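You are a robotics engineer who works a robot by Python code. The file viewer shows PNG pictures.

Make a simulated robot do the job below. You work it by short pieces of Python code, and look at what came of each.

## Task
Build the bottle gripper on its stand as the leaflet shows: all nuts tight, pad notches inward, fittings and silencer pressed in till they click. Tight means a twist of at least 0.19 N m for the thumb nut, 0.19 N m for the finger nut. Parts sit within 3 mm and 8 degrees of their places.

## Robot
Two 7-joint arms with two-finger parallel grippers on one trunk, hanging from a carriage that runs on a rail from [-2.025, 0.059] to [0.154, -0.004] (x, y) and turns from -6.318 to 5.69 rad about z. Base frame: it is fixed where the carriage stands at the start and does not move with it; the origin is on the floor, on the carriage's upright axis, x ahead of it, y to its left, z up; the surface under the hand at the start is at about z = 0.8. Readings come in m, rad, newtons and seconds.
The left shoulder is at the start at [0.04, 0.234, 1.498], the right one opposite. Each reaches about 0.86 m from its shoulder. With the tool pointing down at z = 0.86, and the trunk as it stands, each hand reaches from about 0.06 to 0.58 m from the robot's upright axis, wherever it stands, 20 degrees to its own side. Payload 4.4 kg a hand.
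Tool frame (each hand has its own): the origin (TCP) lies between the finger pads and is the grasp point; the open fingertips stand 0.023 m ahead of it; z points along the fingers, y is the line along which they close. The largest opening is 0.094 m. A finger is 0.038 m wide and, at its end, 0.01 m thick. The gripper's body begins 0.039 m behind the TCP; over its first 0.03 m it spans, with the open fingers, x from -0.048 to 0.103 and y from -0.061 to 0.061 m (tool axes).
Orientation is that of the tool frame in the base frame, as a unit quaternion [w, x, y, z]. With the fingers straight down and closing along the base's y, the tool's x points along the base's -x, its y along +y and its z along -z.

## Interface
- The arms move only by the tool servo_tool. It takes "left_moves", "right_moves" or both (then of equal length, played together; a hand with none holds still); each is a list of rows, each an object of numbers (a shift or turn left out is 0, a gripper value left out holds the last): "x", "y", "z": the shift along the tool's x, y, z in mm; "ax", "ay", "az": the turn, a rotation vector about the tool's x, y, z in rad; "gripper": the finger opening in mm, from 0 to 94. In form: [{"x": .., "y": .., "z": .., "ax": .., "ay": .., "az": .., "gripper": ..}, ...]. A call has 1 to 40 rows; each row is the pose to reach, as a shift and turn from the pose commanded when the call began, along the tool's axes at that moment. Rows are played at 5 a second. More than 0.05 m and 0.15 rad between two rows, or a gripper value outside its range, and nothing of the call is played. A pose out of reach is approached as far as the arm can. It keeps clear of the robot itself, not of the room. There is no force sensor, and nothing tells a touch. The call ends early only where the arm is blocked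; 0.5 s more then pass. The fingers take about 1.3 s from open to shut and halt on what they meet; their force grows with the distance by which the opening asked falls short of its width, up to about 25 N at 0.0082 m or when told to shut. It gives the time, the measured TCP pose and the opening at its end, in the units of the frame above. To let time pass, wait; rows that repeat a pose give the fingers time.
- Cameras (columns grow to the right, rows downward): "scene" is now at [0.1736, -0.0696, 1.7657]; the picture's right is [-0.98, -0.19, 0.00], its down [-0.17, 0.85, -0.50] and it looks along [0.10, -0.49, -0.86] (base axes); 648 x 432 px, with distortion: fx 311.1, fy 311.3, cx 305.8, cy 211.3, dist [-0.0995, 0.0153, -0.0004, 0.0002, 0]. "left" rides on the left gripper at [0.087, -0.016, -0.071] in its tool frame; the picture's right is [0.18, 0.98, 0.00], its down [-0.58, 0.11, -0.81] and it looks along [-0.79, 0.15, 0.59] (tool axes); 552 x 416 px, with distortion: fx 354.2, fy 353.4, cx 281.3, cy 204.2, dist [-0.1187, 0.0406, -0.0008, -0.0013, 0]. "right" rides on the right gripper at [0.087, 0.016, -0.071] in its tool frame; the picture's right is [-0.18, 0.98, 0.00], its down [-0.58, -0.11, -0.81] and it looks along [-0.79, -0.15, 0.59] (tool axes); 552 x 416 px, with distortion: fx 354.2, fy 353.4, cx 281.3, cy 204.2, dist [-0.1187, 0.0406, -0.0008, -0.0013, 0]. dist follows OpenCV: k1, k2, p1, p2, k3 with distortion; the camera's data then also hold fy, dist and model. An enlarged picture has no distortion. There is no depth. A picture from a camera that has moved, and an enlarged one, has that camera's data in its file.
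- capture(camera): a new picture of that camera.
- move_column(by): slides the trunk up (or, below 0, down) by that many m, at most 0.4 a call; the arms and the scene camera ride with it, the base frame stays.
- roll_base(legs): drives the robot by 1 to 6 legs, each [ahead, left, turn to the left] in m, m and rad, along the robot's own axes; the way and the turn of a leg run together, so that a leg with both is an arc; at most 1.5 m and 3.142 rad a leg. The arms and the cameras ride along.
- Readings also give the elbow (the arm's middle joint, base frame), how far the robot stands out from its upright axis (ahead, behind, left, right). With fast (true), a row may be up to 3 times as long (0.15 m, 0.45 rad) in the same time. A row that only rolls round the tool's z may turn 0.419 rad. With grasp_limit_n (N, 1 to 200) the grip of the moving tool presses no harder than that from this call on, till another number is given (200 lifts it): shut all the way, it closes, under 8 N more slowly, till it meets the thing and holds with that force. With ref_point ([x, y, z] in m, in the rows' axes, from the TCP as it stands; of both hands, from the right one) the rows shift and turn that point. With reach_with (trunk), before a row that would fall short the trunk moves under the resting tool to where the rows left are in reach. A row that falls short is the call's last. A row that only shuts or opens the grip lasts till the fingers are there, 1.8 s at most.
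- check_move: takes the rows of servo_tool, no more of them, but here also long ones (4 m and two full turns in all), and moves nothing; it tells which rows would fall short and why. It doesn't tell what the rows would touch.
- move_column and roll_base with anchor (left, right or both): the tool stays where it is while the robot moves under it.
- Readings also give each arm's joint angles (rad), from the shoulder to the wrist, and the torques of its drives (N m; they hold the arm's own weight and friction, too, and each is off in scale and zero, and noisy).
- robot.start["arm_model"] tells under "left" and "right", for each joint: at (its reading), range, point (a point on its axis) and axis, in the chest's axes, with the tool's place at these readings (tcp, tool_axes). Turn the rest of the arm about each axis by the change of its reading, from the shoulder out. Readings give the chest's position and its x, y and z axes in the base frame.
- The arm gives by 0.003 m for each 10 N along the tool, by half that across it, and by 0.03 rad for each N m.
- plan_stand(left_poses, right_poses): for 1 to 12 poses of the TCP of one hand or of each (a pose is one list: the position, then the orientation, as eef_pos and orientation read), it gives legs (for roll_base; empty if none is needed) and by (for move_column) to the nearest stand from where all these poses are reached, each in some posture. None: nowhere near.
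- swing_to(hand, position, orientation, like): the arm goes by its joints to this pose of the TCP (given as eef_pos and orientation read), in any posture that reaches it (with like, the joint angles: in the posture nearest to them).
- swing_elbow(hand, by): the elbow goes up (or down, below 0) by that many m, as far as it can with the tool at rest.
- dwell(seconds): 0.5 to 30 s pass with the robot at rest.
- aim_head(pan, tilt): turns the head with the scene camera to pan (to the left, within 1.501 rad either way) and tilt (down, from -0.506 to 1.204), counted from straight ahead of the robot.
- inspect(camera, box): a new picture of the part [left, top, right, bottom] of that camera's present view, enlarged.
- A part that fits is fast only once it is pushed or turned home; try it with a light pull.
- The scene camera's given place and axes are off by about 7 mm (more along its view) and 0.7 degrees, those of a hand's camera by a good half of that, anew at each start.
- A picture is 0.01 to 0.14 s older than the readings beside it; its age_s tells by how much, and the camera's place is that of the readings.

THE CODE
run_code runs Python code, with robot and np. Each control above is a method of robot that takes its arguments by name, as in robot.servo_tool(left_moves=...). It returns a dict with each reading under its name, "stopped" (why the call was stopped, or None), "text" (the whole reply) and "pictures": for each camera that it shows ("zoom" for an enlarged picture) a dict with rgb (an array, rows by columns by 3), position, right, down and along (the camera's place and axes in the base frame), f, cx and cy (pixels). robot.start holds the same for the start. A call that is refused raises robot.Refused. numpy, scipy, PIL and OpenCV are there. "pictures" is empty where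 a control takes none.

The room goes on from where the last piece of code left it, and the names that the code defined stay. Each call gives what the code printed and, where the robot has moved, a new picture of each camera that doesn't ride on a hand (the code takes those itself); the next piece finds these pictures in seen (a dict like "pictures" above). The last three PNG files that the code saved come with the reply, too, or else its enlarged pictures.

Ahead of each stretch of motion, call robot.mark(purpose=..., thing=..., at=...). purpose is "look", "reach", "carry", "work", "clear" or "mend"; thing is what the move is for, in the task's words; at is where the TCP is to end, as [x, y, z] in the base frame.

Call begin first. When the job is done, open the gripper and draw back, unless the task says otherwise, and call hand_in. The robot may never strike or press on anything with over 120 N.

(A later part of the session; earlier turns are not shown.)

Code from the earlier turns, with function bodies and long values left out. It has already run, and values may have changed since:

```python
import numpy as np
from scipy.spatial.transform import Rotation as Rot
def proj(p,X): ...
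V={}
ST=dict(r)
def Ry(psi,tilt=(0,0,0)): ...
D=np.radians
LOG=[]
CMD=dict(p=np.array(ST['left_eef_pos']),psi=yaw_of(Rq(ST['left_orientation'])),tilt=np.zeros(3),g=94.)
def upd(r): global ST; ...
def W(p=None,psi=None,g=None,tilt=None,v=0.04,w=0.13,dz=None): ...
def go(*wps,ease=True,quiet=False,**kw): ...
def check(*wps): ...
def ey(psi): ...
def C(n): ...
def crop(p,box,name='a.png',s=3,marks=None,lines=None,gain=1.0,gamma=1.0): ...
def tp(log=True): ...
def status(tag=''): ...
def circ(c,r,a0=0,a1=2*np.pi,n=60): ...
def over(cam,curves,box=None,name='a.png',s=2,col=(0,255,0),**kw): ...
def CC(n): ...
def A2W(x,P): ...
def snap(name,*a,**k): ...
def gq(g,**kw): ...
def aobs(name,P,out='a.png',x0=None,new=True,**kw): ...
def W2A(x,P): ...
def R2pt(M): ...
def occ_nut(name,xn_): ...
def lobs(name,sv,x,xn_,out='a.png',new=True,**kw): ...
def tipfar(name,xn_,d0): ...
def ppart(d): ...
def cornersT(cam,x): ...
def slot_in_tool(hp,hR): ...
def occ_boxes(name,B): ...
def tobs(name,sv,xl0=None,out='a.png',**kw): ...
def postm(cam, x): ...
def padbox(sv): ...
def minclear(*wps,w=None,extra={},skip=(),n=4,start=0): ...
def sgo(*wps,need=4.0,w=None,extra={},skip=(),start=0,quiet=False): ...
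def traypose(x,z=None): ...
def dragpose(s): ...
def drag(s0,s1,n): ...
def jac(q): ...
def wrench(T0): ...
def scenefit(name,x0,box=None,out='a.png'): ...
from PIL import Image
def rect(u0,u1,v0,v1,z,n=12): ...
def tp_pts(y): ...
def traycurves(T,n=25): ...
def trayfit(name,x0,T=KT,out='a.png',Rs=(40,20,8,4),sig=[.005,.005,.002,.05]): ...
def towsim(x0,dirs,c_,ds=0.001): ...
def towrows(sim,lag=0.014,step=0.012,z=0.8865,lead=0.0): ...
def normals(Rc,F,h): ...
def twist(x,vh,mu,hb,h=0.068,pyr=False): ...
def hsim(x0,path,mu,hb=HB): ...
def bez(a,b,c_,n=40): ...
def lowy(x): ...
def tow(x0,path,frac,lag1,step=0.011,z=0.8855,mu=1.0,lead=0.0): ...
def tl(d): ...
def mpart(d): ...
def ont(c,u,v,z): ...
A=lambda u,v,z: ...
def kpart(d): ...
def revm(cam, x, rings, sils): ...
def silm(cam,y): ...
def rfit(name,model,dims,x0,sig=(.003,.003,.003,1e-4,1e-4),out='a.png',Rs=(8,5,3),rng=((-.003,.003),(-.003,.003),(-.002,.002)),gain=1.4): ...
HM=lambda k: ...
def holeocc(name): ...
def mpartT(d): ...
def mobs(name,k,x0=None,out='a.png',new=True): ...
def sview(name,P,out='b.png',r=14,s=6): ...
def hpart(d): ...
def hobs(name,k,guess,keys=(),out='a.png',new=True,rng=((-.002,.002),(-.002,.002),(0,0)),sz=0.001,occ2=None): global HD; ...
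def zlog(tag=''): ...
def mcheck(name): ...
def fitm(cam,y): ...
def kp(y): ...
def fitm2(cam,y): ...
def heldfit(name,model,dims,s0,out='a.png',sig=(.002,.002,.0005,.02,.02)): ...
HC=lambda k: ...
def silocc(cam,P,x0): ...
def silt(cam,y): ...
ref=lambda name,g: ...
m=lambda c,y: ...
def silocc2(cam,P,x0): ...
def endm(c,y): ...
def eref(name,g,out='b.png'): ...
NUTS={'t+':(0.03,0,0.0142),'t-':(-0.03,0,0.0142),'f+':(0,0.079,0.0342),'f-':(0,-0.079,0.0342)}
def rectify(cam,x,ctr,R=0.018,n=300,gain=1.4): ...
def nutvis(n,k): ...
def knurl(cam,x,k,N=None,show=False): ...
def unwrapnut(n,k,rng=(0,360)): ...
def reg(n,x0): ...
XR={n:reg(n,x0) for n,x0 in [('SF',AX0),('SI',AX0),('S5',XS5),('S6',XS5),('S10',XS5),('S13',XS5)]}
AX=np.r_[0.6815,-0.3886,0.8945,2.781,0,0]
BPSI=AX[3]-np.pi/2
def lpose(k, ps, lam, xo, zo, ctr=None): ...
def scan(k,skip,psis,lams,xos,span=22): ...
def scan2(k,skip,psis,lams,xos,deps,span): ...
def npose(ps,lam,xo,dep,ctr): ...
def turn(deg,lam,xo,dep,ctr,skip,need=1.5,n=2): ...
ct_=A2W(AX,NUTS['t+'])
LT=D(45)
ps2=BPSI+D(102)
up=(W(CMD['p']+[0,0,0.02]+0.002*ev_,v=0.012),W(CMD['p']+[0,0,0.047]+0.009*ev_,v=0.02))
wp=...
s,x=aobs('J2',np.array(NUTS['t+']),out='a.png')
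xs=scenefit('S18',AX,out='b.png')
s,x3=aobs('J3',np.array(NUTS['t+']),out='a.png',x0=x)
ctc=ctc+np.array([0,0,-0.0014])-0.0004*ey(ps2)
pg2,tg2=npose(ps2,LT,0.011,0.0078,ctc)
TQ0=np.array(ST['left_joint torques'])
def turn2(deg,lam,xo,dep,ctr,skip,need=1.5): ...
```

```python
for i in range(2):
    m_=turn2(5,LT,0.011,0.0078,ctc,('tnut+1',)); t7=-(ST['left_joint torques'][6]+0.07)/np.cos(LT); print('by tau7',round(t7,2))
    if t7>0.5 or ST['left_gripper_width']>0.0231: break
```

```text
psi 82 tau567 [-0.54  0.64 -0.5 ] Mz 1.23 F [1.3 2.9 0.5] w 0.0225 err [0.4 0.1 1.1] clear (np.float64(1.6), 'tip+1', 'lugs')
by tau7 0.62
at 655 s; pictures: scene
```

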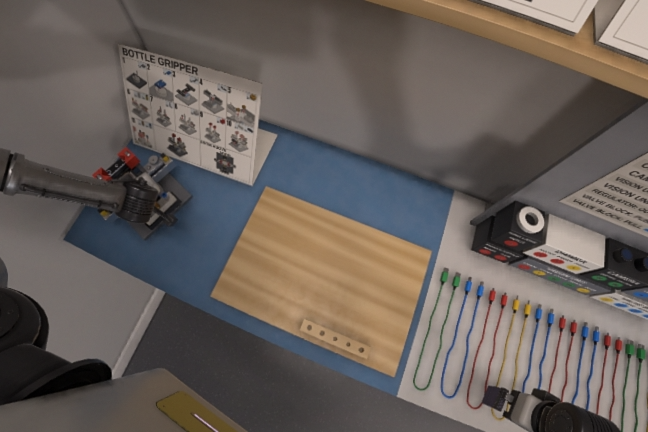

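```python
fin=np.array([0.42,-0.36,1.0])
robot.mark(purpose='clear',thing='thumb nut',at=fin.tolist())
gq(32); status()
axr=Ry(CMD['psi'],CMD['tilt']).apply([0,0,-1]); p0=CMD['p'].copy()
wp=(W(p0+0.025*axr,v=0.012),W(p0+0.085*axr,v=0.028),W([0.52,-0.35,1.005],v=0.04,tilt=0.6*CMD['tilt']),W(fin,D(125),tilt=np.zeros(3),g=80,v=0.035,w=0.12))
print(minclear(*wp[:1],skip=('tnut+1',)),minclear(*wp,start=3)); check(*wp)
if minclear(*wp,start=3)[0][0]>8: sgo(*wp,need=1.5,skip=('tnut+1',))
xs=scenefit('S19',AX,out='b.png')
print({k:knurl(C('S19'),xs,k,18)[0][18] for k in NUTS})
h_,w_=V['S19']['rgb'].shape[:2]; crop('S19',[100,100,w_-100,h_-100],'a.png',1.5,gain=1.4);
```

```text
t=656.1 pos=[ 0.6495 -0.376   0.9252] err_mm=[ 0.1   0.62 -0.59] psi=151.3 dpsi=0.46 tilt=[-0.3343 -0.6225] w=0.0317
   q=[0.585, 1.395, -1.642, 1.943, 0.183, -1.304, 2.538] tau=[7.97, 20.72, 5.55, 2.87, -0.41, -0.48, -0.12] stop=None
((np.float64(3.2), 'tip+1', 'lugs'), 0, [0.648, -0.376, 0.927]) ((np.float64(18.2), 'tip+1', 'post-1'), 3, [0.624, -0.363, 0.954])
14 every row is in reach
least clearance ((np.float64(2.7), 'tip+1', 'lugs'), 0, [0.649, -0.376, 0.927])
 t=659.2 pos=[ 0.4183 -0.3613  1.0015] err_mm=[-1.69 -1.3   1.54] psi=125.0 dpsi=0.45 tilt=[0.0046 0.0033] w=0.0805
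   q=[0.794, 1.306, -1.482, 2.283, 0.965, -1.222, 1.894] tau=[12.22, 13.71, 7.86, 4.47, 0.22, 0.12, -0.12] stop=None
S19 (922, 996, 3)
fit [ 0.6805 -0.3883  2.772 ] sd [0.18 0.06 1.89] {'inl': 149, 'n': 158, 'med': 0.3438954487334675}
stand [ 0.6805 -0.3883] 158.8
{'t+': (0.076, 0.9, np.float64(0.64)), 't-': (0.097, 0.1, np.float64(0.49)), 'f+': (0.051, 17.9, np.float64(0.63)), 'f-': (0.057, 14.2, np.float64(1.0))}
at 659 s; pictures: scene, b.png, a.png
```

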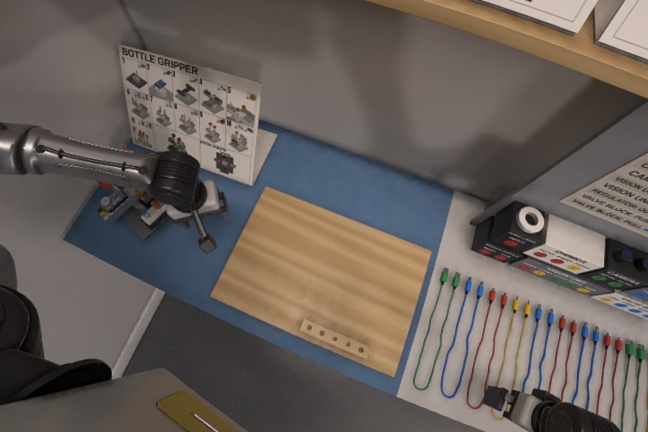

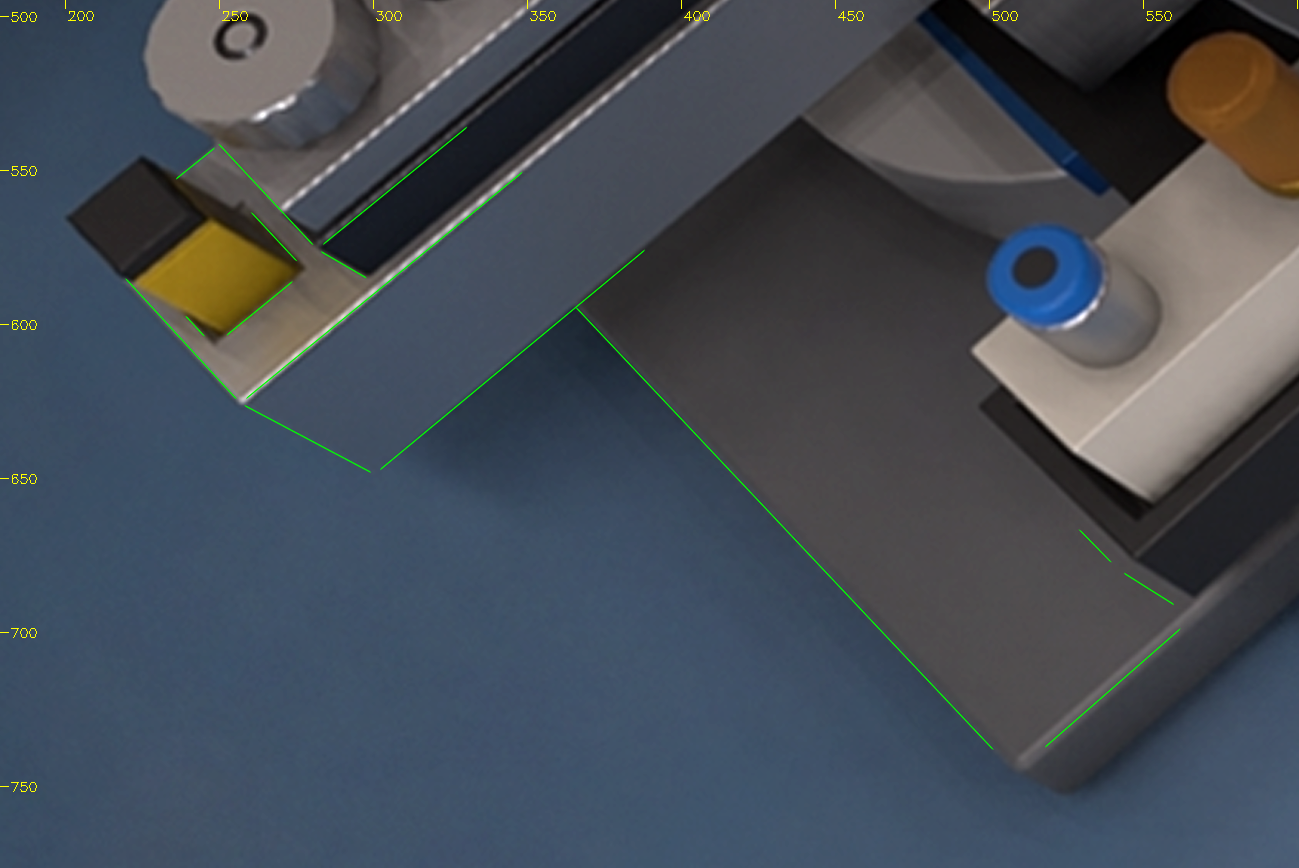

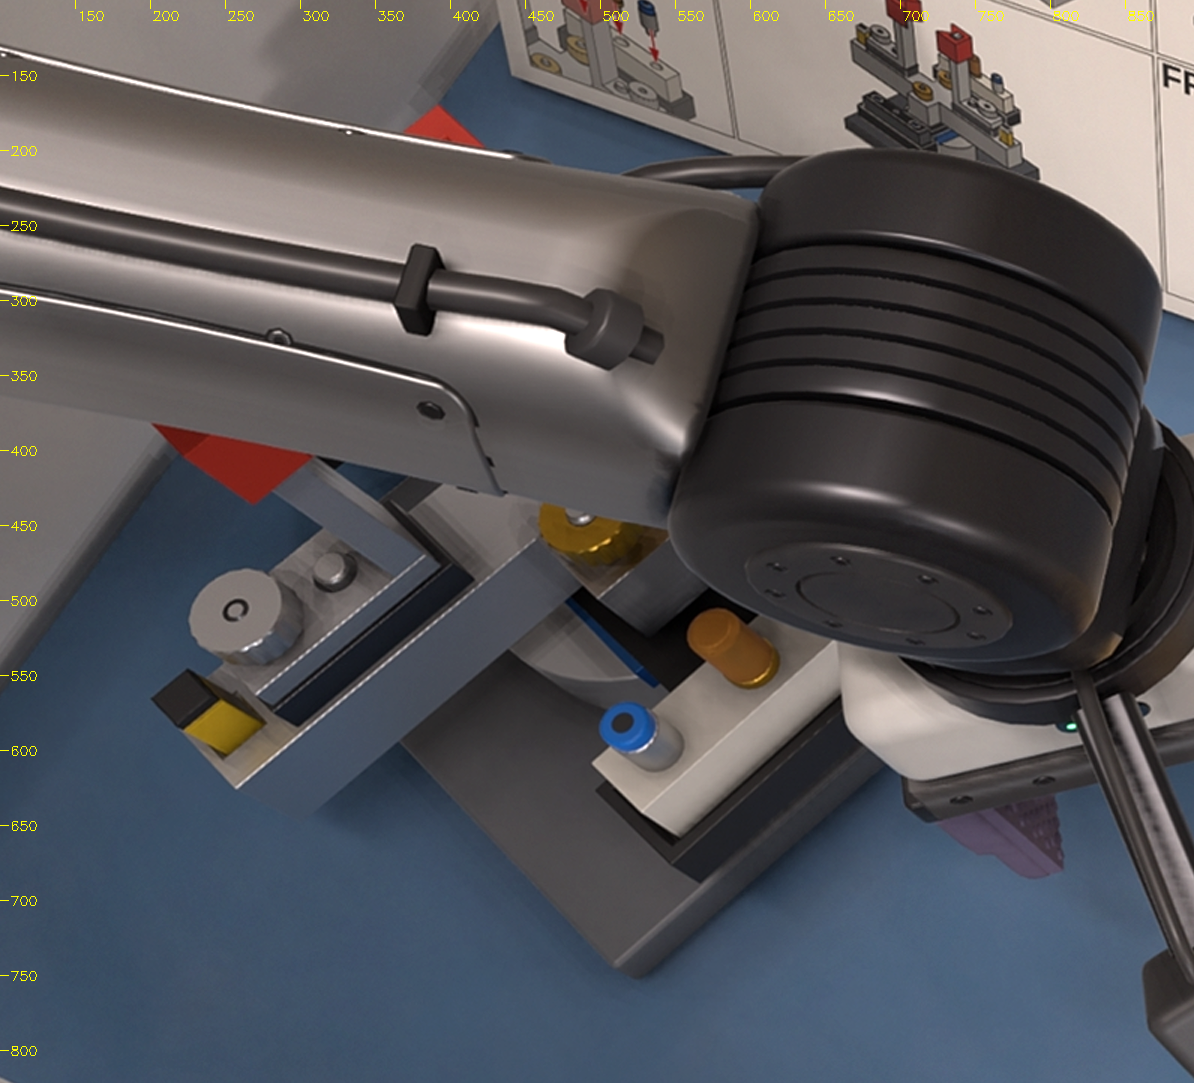

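```python
fin=np.array([0.13,-0.38,0.98])
robot.mark(purpose='clear',thing='bottle gripper',at=fin.tolist())
wp=(W(fin,D(100),v=0.045),); check(*wp); go(*wp)
xs=scenefit('S20',AX,out='b.png')
print({k:knurl(C('S20'),xs,k,18)[0][18] for k in NUTS})
h_,w_=V['S20']['rgb'].shape[:2]; crop('S20',[130,100,w_-130,h_-130],'a.png',1.6,gain=1.4)
x=mcheck('S20'); print('manifold',((x[:2]-xs[:2])*1000).round(2),np.degrees(x[3]).round(2))
Image.fromarray(np.vstack([np.hstack([rectify(C(n),x_,NUTS[k],R=0.019,n=310,gain=1.5) for k in NUTS]) for n,x_ in (('SI',XR['SI']),('S13',XR['S13']),('S20',xs))])).save('c.png')
```

```text
8 every row is in reach
 t=661.3 pos=[ 0.1302 -0.3816  0.9812] err_mm=[ 0.15 -1.65  1.16] psi=100.0 dpsi=0.32 tilt=[-0.002 -0.002] w=0.0805
   q=[0.937, 0.469, -1.546, 1.95, 0.948, -1.539, 1.859] tau=[21.33, 0.26, 9.35, 4.97, 0.0, 0.12, -0.03] stop=None
S20 (922, 996, 3)
fit [ 0.681  -0.3864  2.8138] sd [0.05 0.06 0.7 ] {'inl': 287, 'n': 935, 'med': 0.7530078825656141}
stand [ 0.681  -0.3864] 161.2
{'t+': (0.106, 9.3, np.float64(0.59)), 't-': (0.245, 5.8, np.float64(0.59)), 'f+': (0.126, 3.8, np.float64(0.61)), 'f-': (0.213, 10.5, np.float64(0.6))}
manifold [-87.32  29.18] 69.89
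at 661 s; pictures: scene, b.png, a.png, c.png
```

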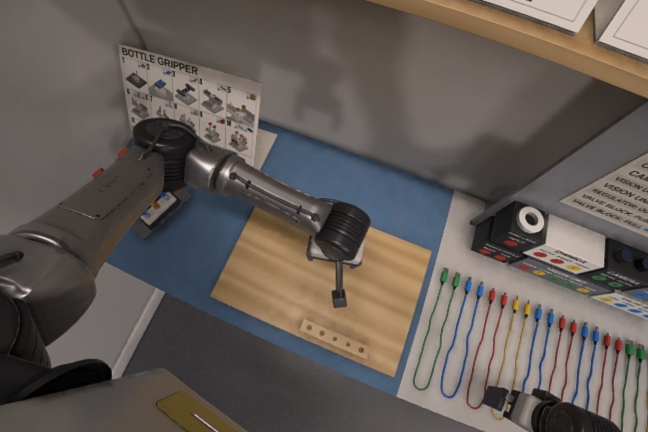

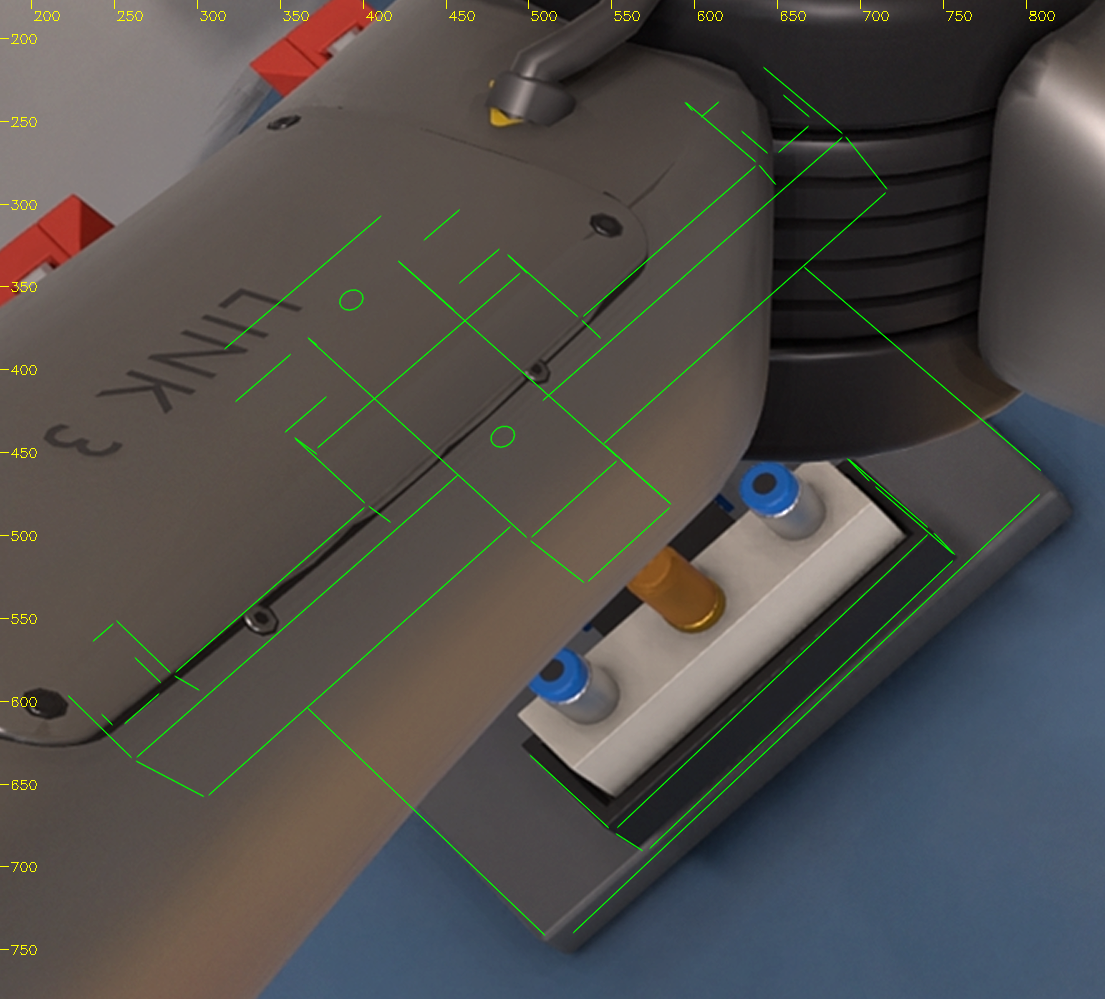

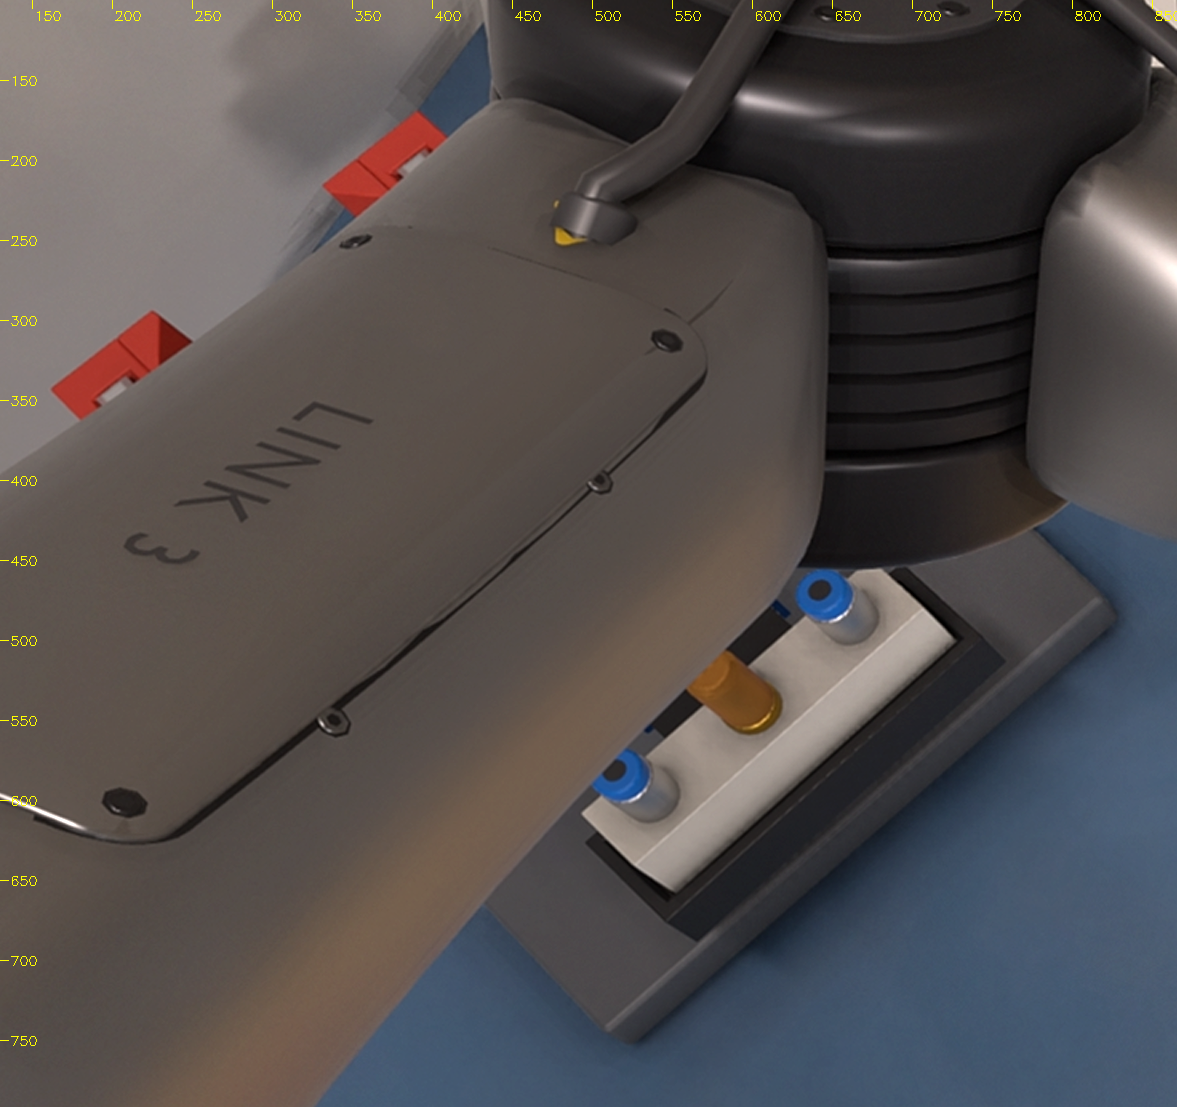

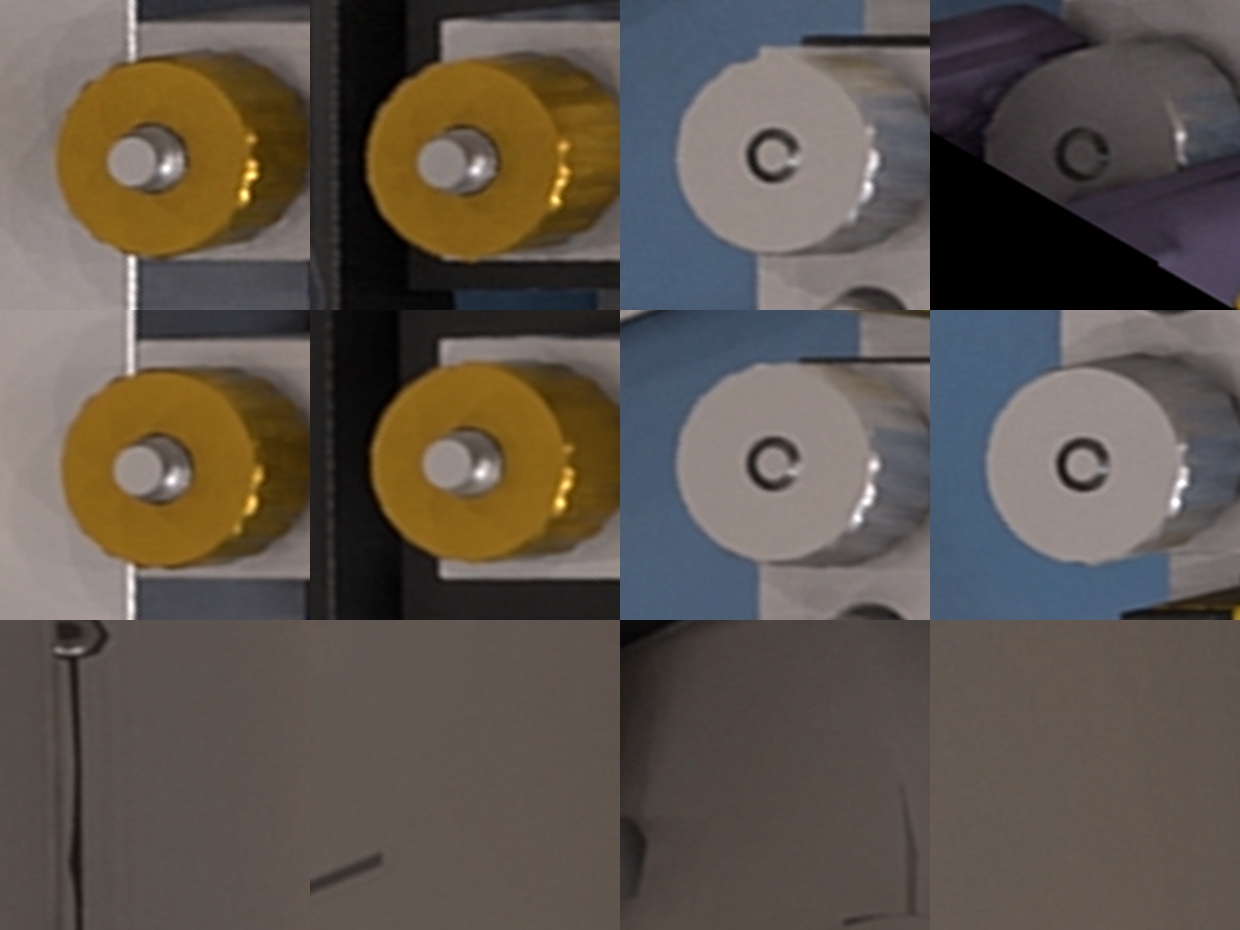

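```python
E=np.array(ST['left_elbow']); print(E,[ (k,ST[k]) for k in ST if 'chest' in k])
S0=np.array([0.370,-0.090,1.378]); Wp=np.array(ST['left_eef_pos'])+[0,0,0.2]
a=(Wp-S0)/np.linalg.norm(Wp-S0); cam=robot.capture(camera='scene')['pictures']['scene']
for t in range(-60,61,15):
    e=S0+Rot.from_rotvec(a*D(t)).apply(E-S0); print(t,e.round(3),proj(cam,e)[0].round())
for L in LOG[-200:]:
    if 'left_elbow' in L and L['left_eef_pos'][0]<0.2 and L['time_s']>540: print(L['time_s'],L['left_eef_pos'],L['left_elbow'])
```

```text
[ 0.4546 -0.3919  1.1733] [('chest position', [0.1489, -0.0047, 1.3803]), ('chest axes', [[-0.1937, -0.9811, 0.0], [0.9811, -0.1937, 0.0001], [-0.0001, 0.0, 1.0]])]
-60 [ 0.339 -0.194  1.02 ] [205. 302.]
-45 [ 0.387 -0.245  1.038] [192. 268.]
-30 [ 0.423 -0.298  1.071] [182. 233.]
-15 [ 0.446 -0.348  1.117] [175. 197.]
0 [ 0.455 -0.392  1.173] [171. 161.]
15 [ 0.447 -0.427  1.235] [171. 124.]
30 [ 0.425 -0.452  1.299] [175.  88.]
45 [ 0.389 -0.464  1.36 ] [186.  53.]
60 [ 0.342 -0.462  1.415] [206.  23.]
547.3 [0.0155, -0.3122, 0.8857] [0.3124, -0.1755, 1.0187]
548.6 [0.0169, -0.3105, 0.8454] [0.3139, -0.1701, 1.0157]
549.5 [0.0167, -0.3106, 0.8454] [0.3139, -0.1701, 1.0157]
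562.6 [0.0323, -0.3932, 0.8822] [0.3378, -0.2863, 1.0632]
563.8 [0.0316, -0.3876, 0.8451] [0.3339, -0.2749, 1.0553]
564.8 [0.0308, -0.3891, 0.8449] [0.3332, -0.2755, 1.0576]
579.8 [0.1723, -0.227, 0.8906] [0.4747, -0.1074, 1.0183]
580.8 [0.1747, -0.2265, 0.8609] [0.4765, -0.1033, 1.0216]
581.5 [0.1728, -0.227, 0.8471] [0.4765, -0.1021, 1.0194]
582.5 [0.1727, -0.2271, 0.8472] [0.4765, -0.1021, 1.0194]
597.4 [-0.0943, -0.3544, 0.8865] [0.2146, -0.2582, 1.0813]
598.3 [-0.0999, -0.355, 0.8541] [0.2084, -0.2671, 1.0907]
599.2 [-0.0975, -0.3549, 0.8422] [0.2071, -0.2681, 1.092]
600.5 [-0.0975, -0.3548, 0.8422] [0.2071, -0.2681, 1.092]
617.5 [-0.1052, -0.21, 0.8837] [0.2178, -0.2519, 1.0761]
618.9 [-0.1067, -0.2127, 0.8452] [0.2118, -0.2562, 1.0835]
619.6 [-0.103, -0.2111, 0.843] [0.2124, -0.2566, 1.0819]
620.6 [-0.103, -0.2109, 0.8429] [0.2124, -0.2566, 1.0819]
661.3 [0.1298, -0.3826, 0.9818] [0.4546, -0.3919, 1.1733]
at 661 s; pictures: none, as the robot has not moved
```

```python
robot.mark(purpose='look',thing='bottle gripper',at=fin.tolist())
r=robot.swing_elbow(hand='left',by=-0.14); upd(r); print(r['stopped'],ST['left_elbow'])
xs=scenefit('S21',AX,out='b.png')
print({k:knurl(C('S21'),xs,k,18)[0][18] for k in NUTS})
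h_,w_=V['S21']['rgb'].shape[:2]; crop('S21',[130,100,w_-130,h_-130],'a.png',1.6,gain=1.4)
x=mcheck('S21'); print('manifold',((x[:2]-xs[:2])*1000).round(2),np.degrees(x[3]).round(2))
print('stand off its first place by',(np.linalg.norm(xs[:2]-XR['SI'][:2])*1000).round(1),'mm',np.degrees(xs[3]-XR['SI'][3]).round(1),'deg')
Image.fromarray(np.vstack([np.hstack([rectify(C(n),x_,NUTS[k],R=0.019,n=310,gain=1.5) for k in NUTS]) for n,x_ in (('SI',XR['SI']),('S13',XR['S13']),('S21',xs))])).save('c.png')
```

```text
None [0.4033, -0.2391, 1.037]
S21 (922, 996, 3)
fit [ 0.6815 -0.3886  2.7818] sd [0.03 0.03 0.43] {'inl': 790, 'n': 935, 'med': 0.45840477846315053}
stand [ 0.6815 -0.3886] 159.4
{'t+': (0.095, 15.6, np.float64(0.97)), 't-': (0.036, 11.5, np.float64(1.0)), 'f+': (0.024, 14.2, np.float64(1.0)), 'f-': (0.022, 14.1, np.float64(1.0))}
manifold [-88.56  31.59] 69.93
stand off its first place by 18.4 mm 4.3 deg
at 663 s; pictures: scene, b.png, a.png, c.png
```

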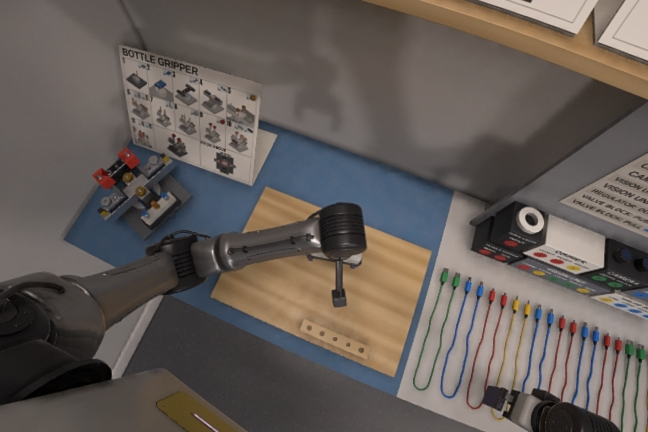

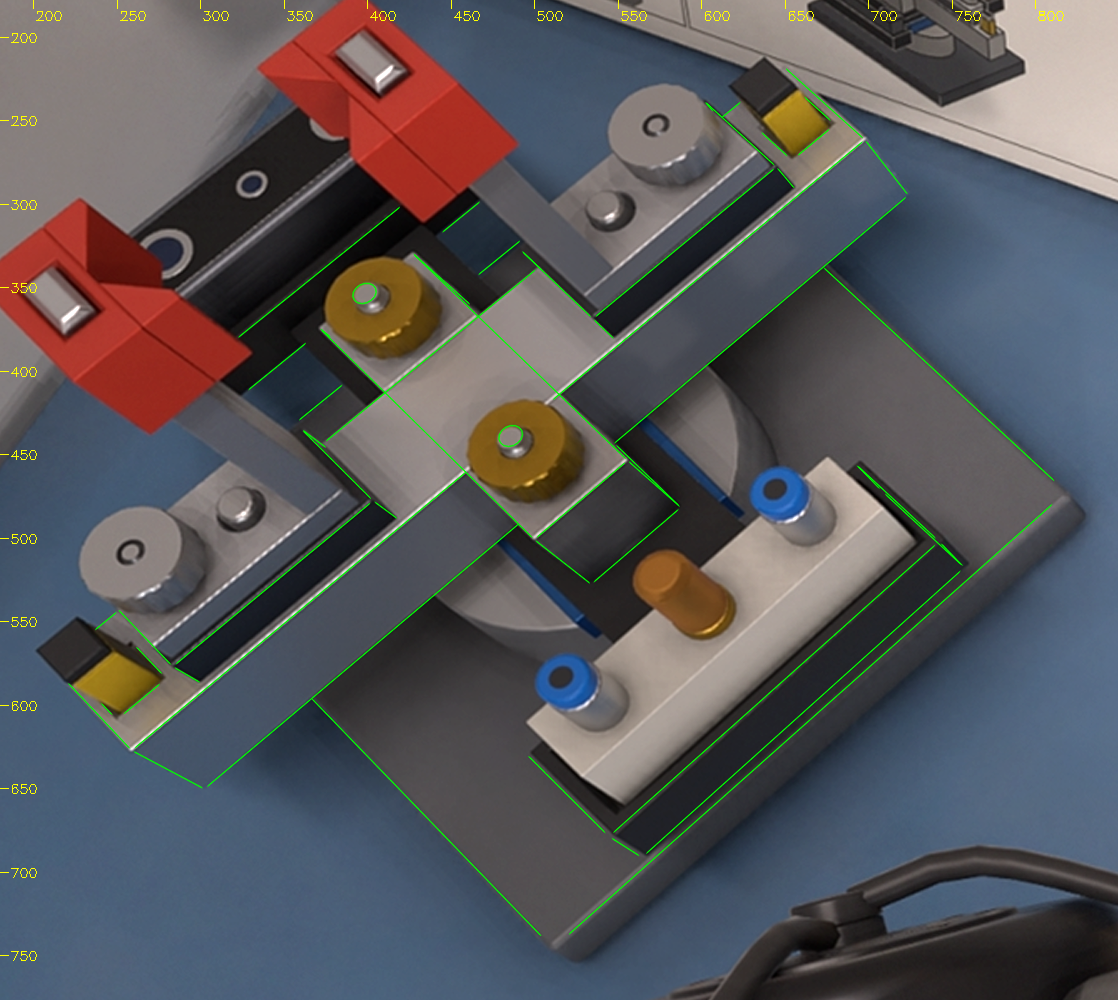

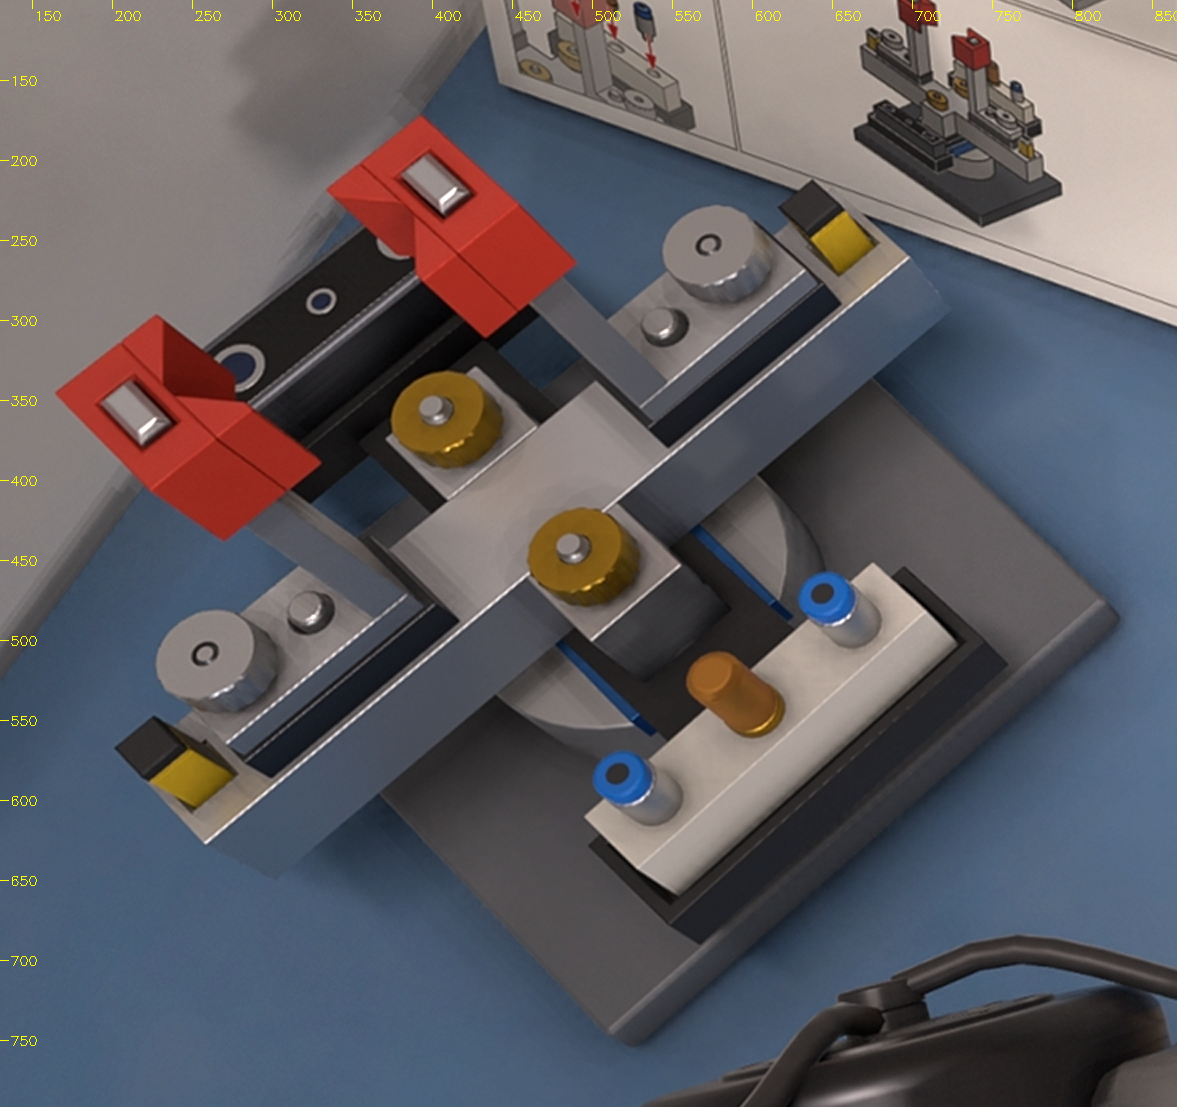

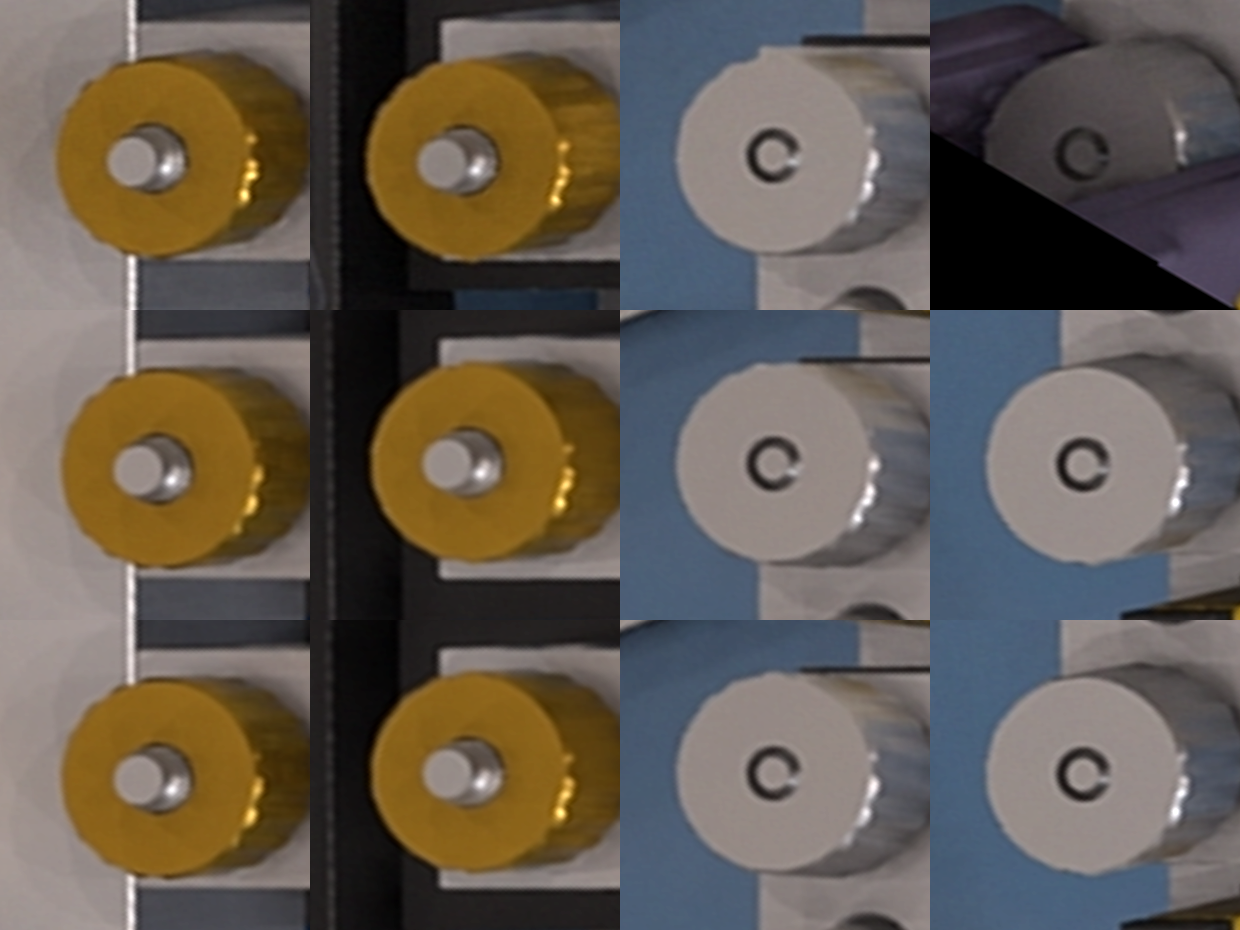

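Request:
hand_in()

```text
Handed in.
```

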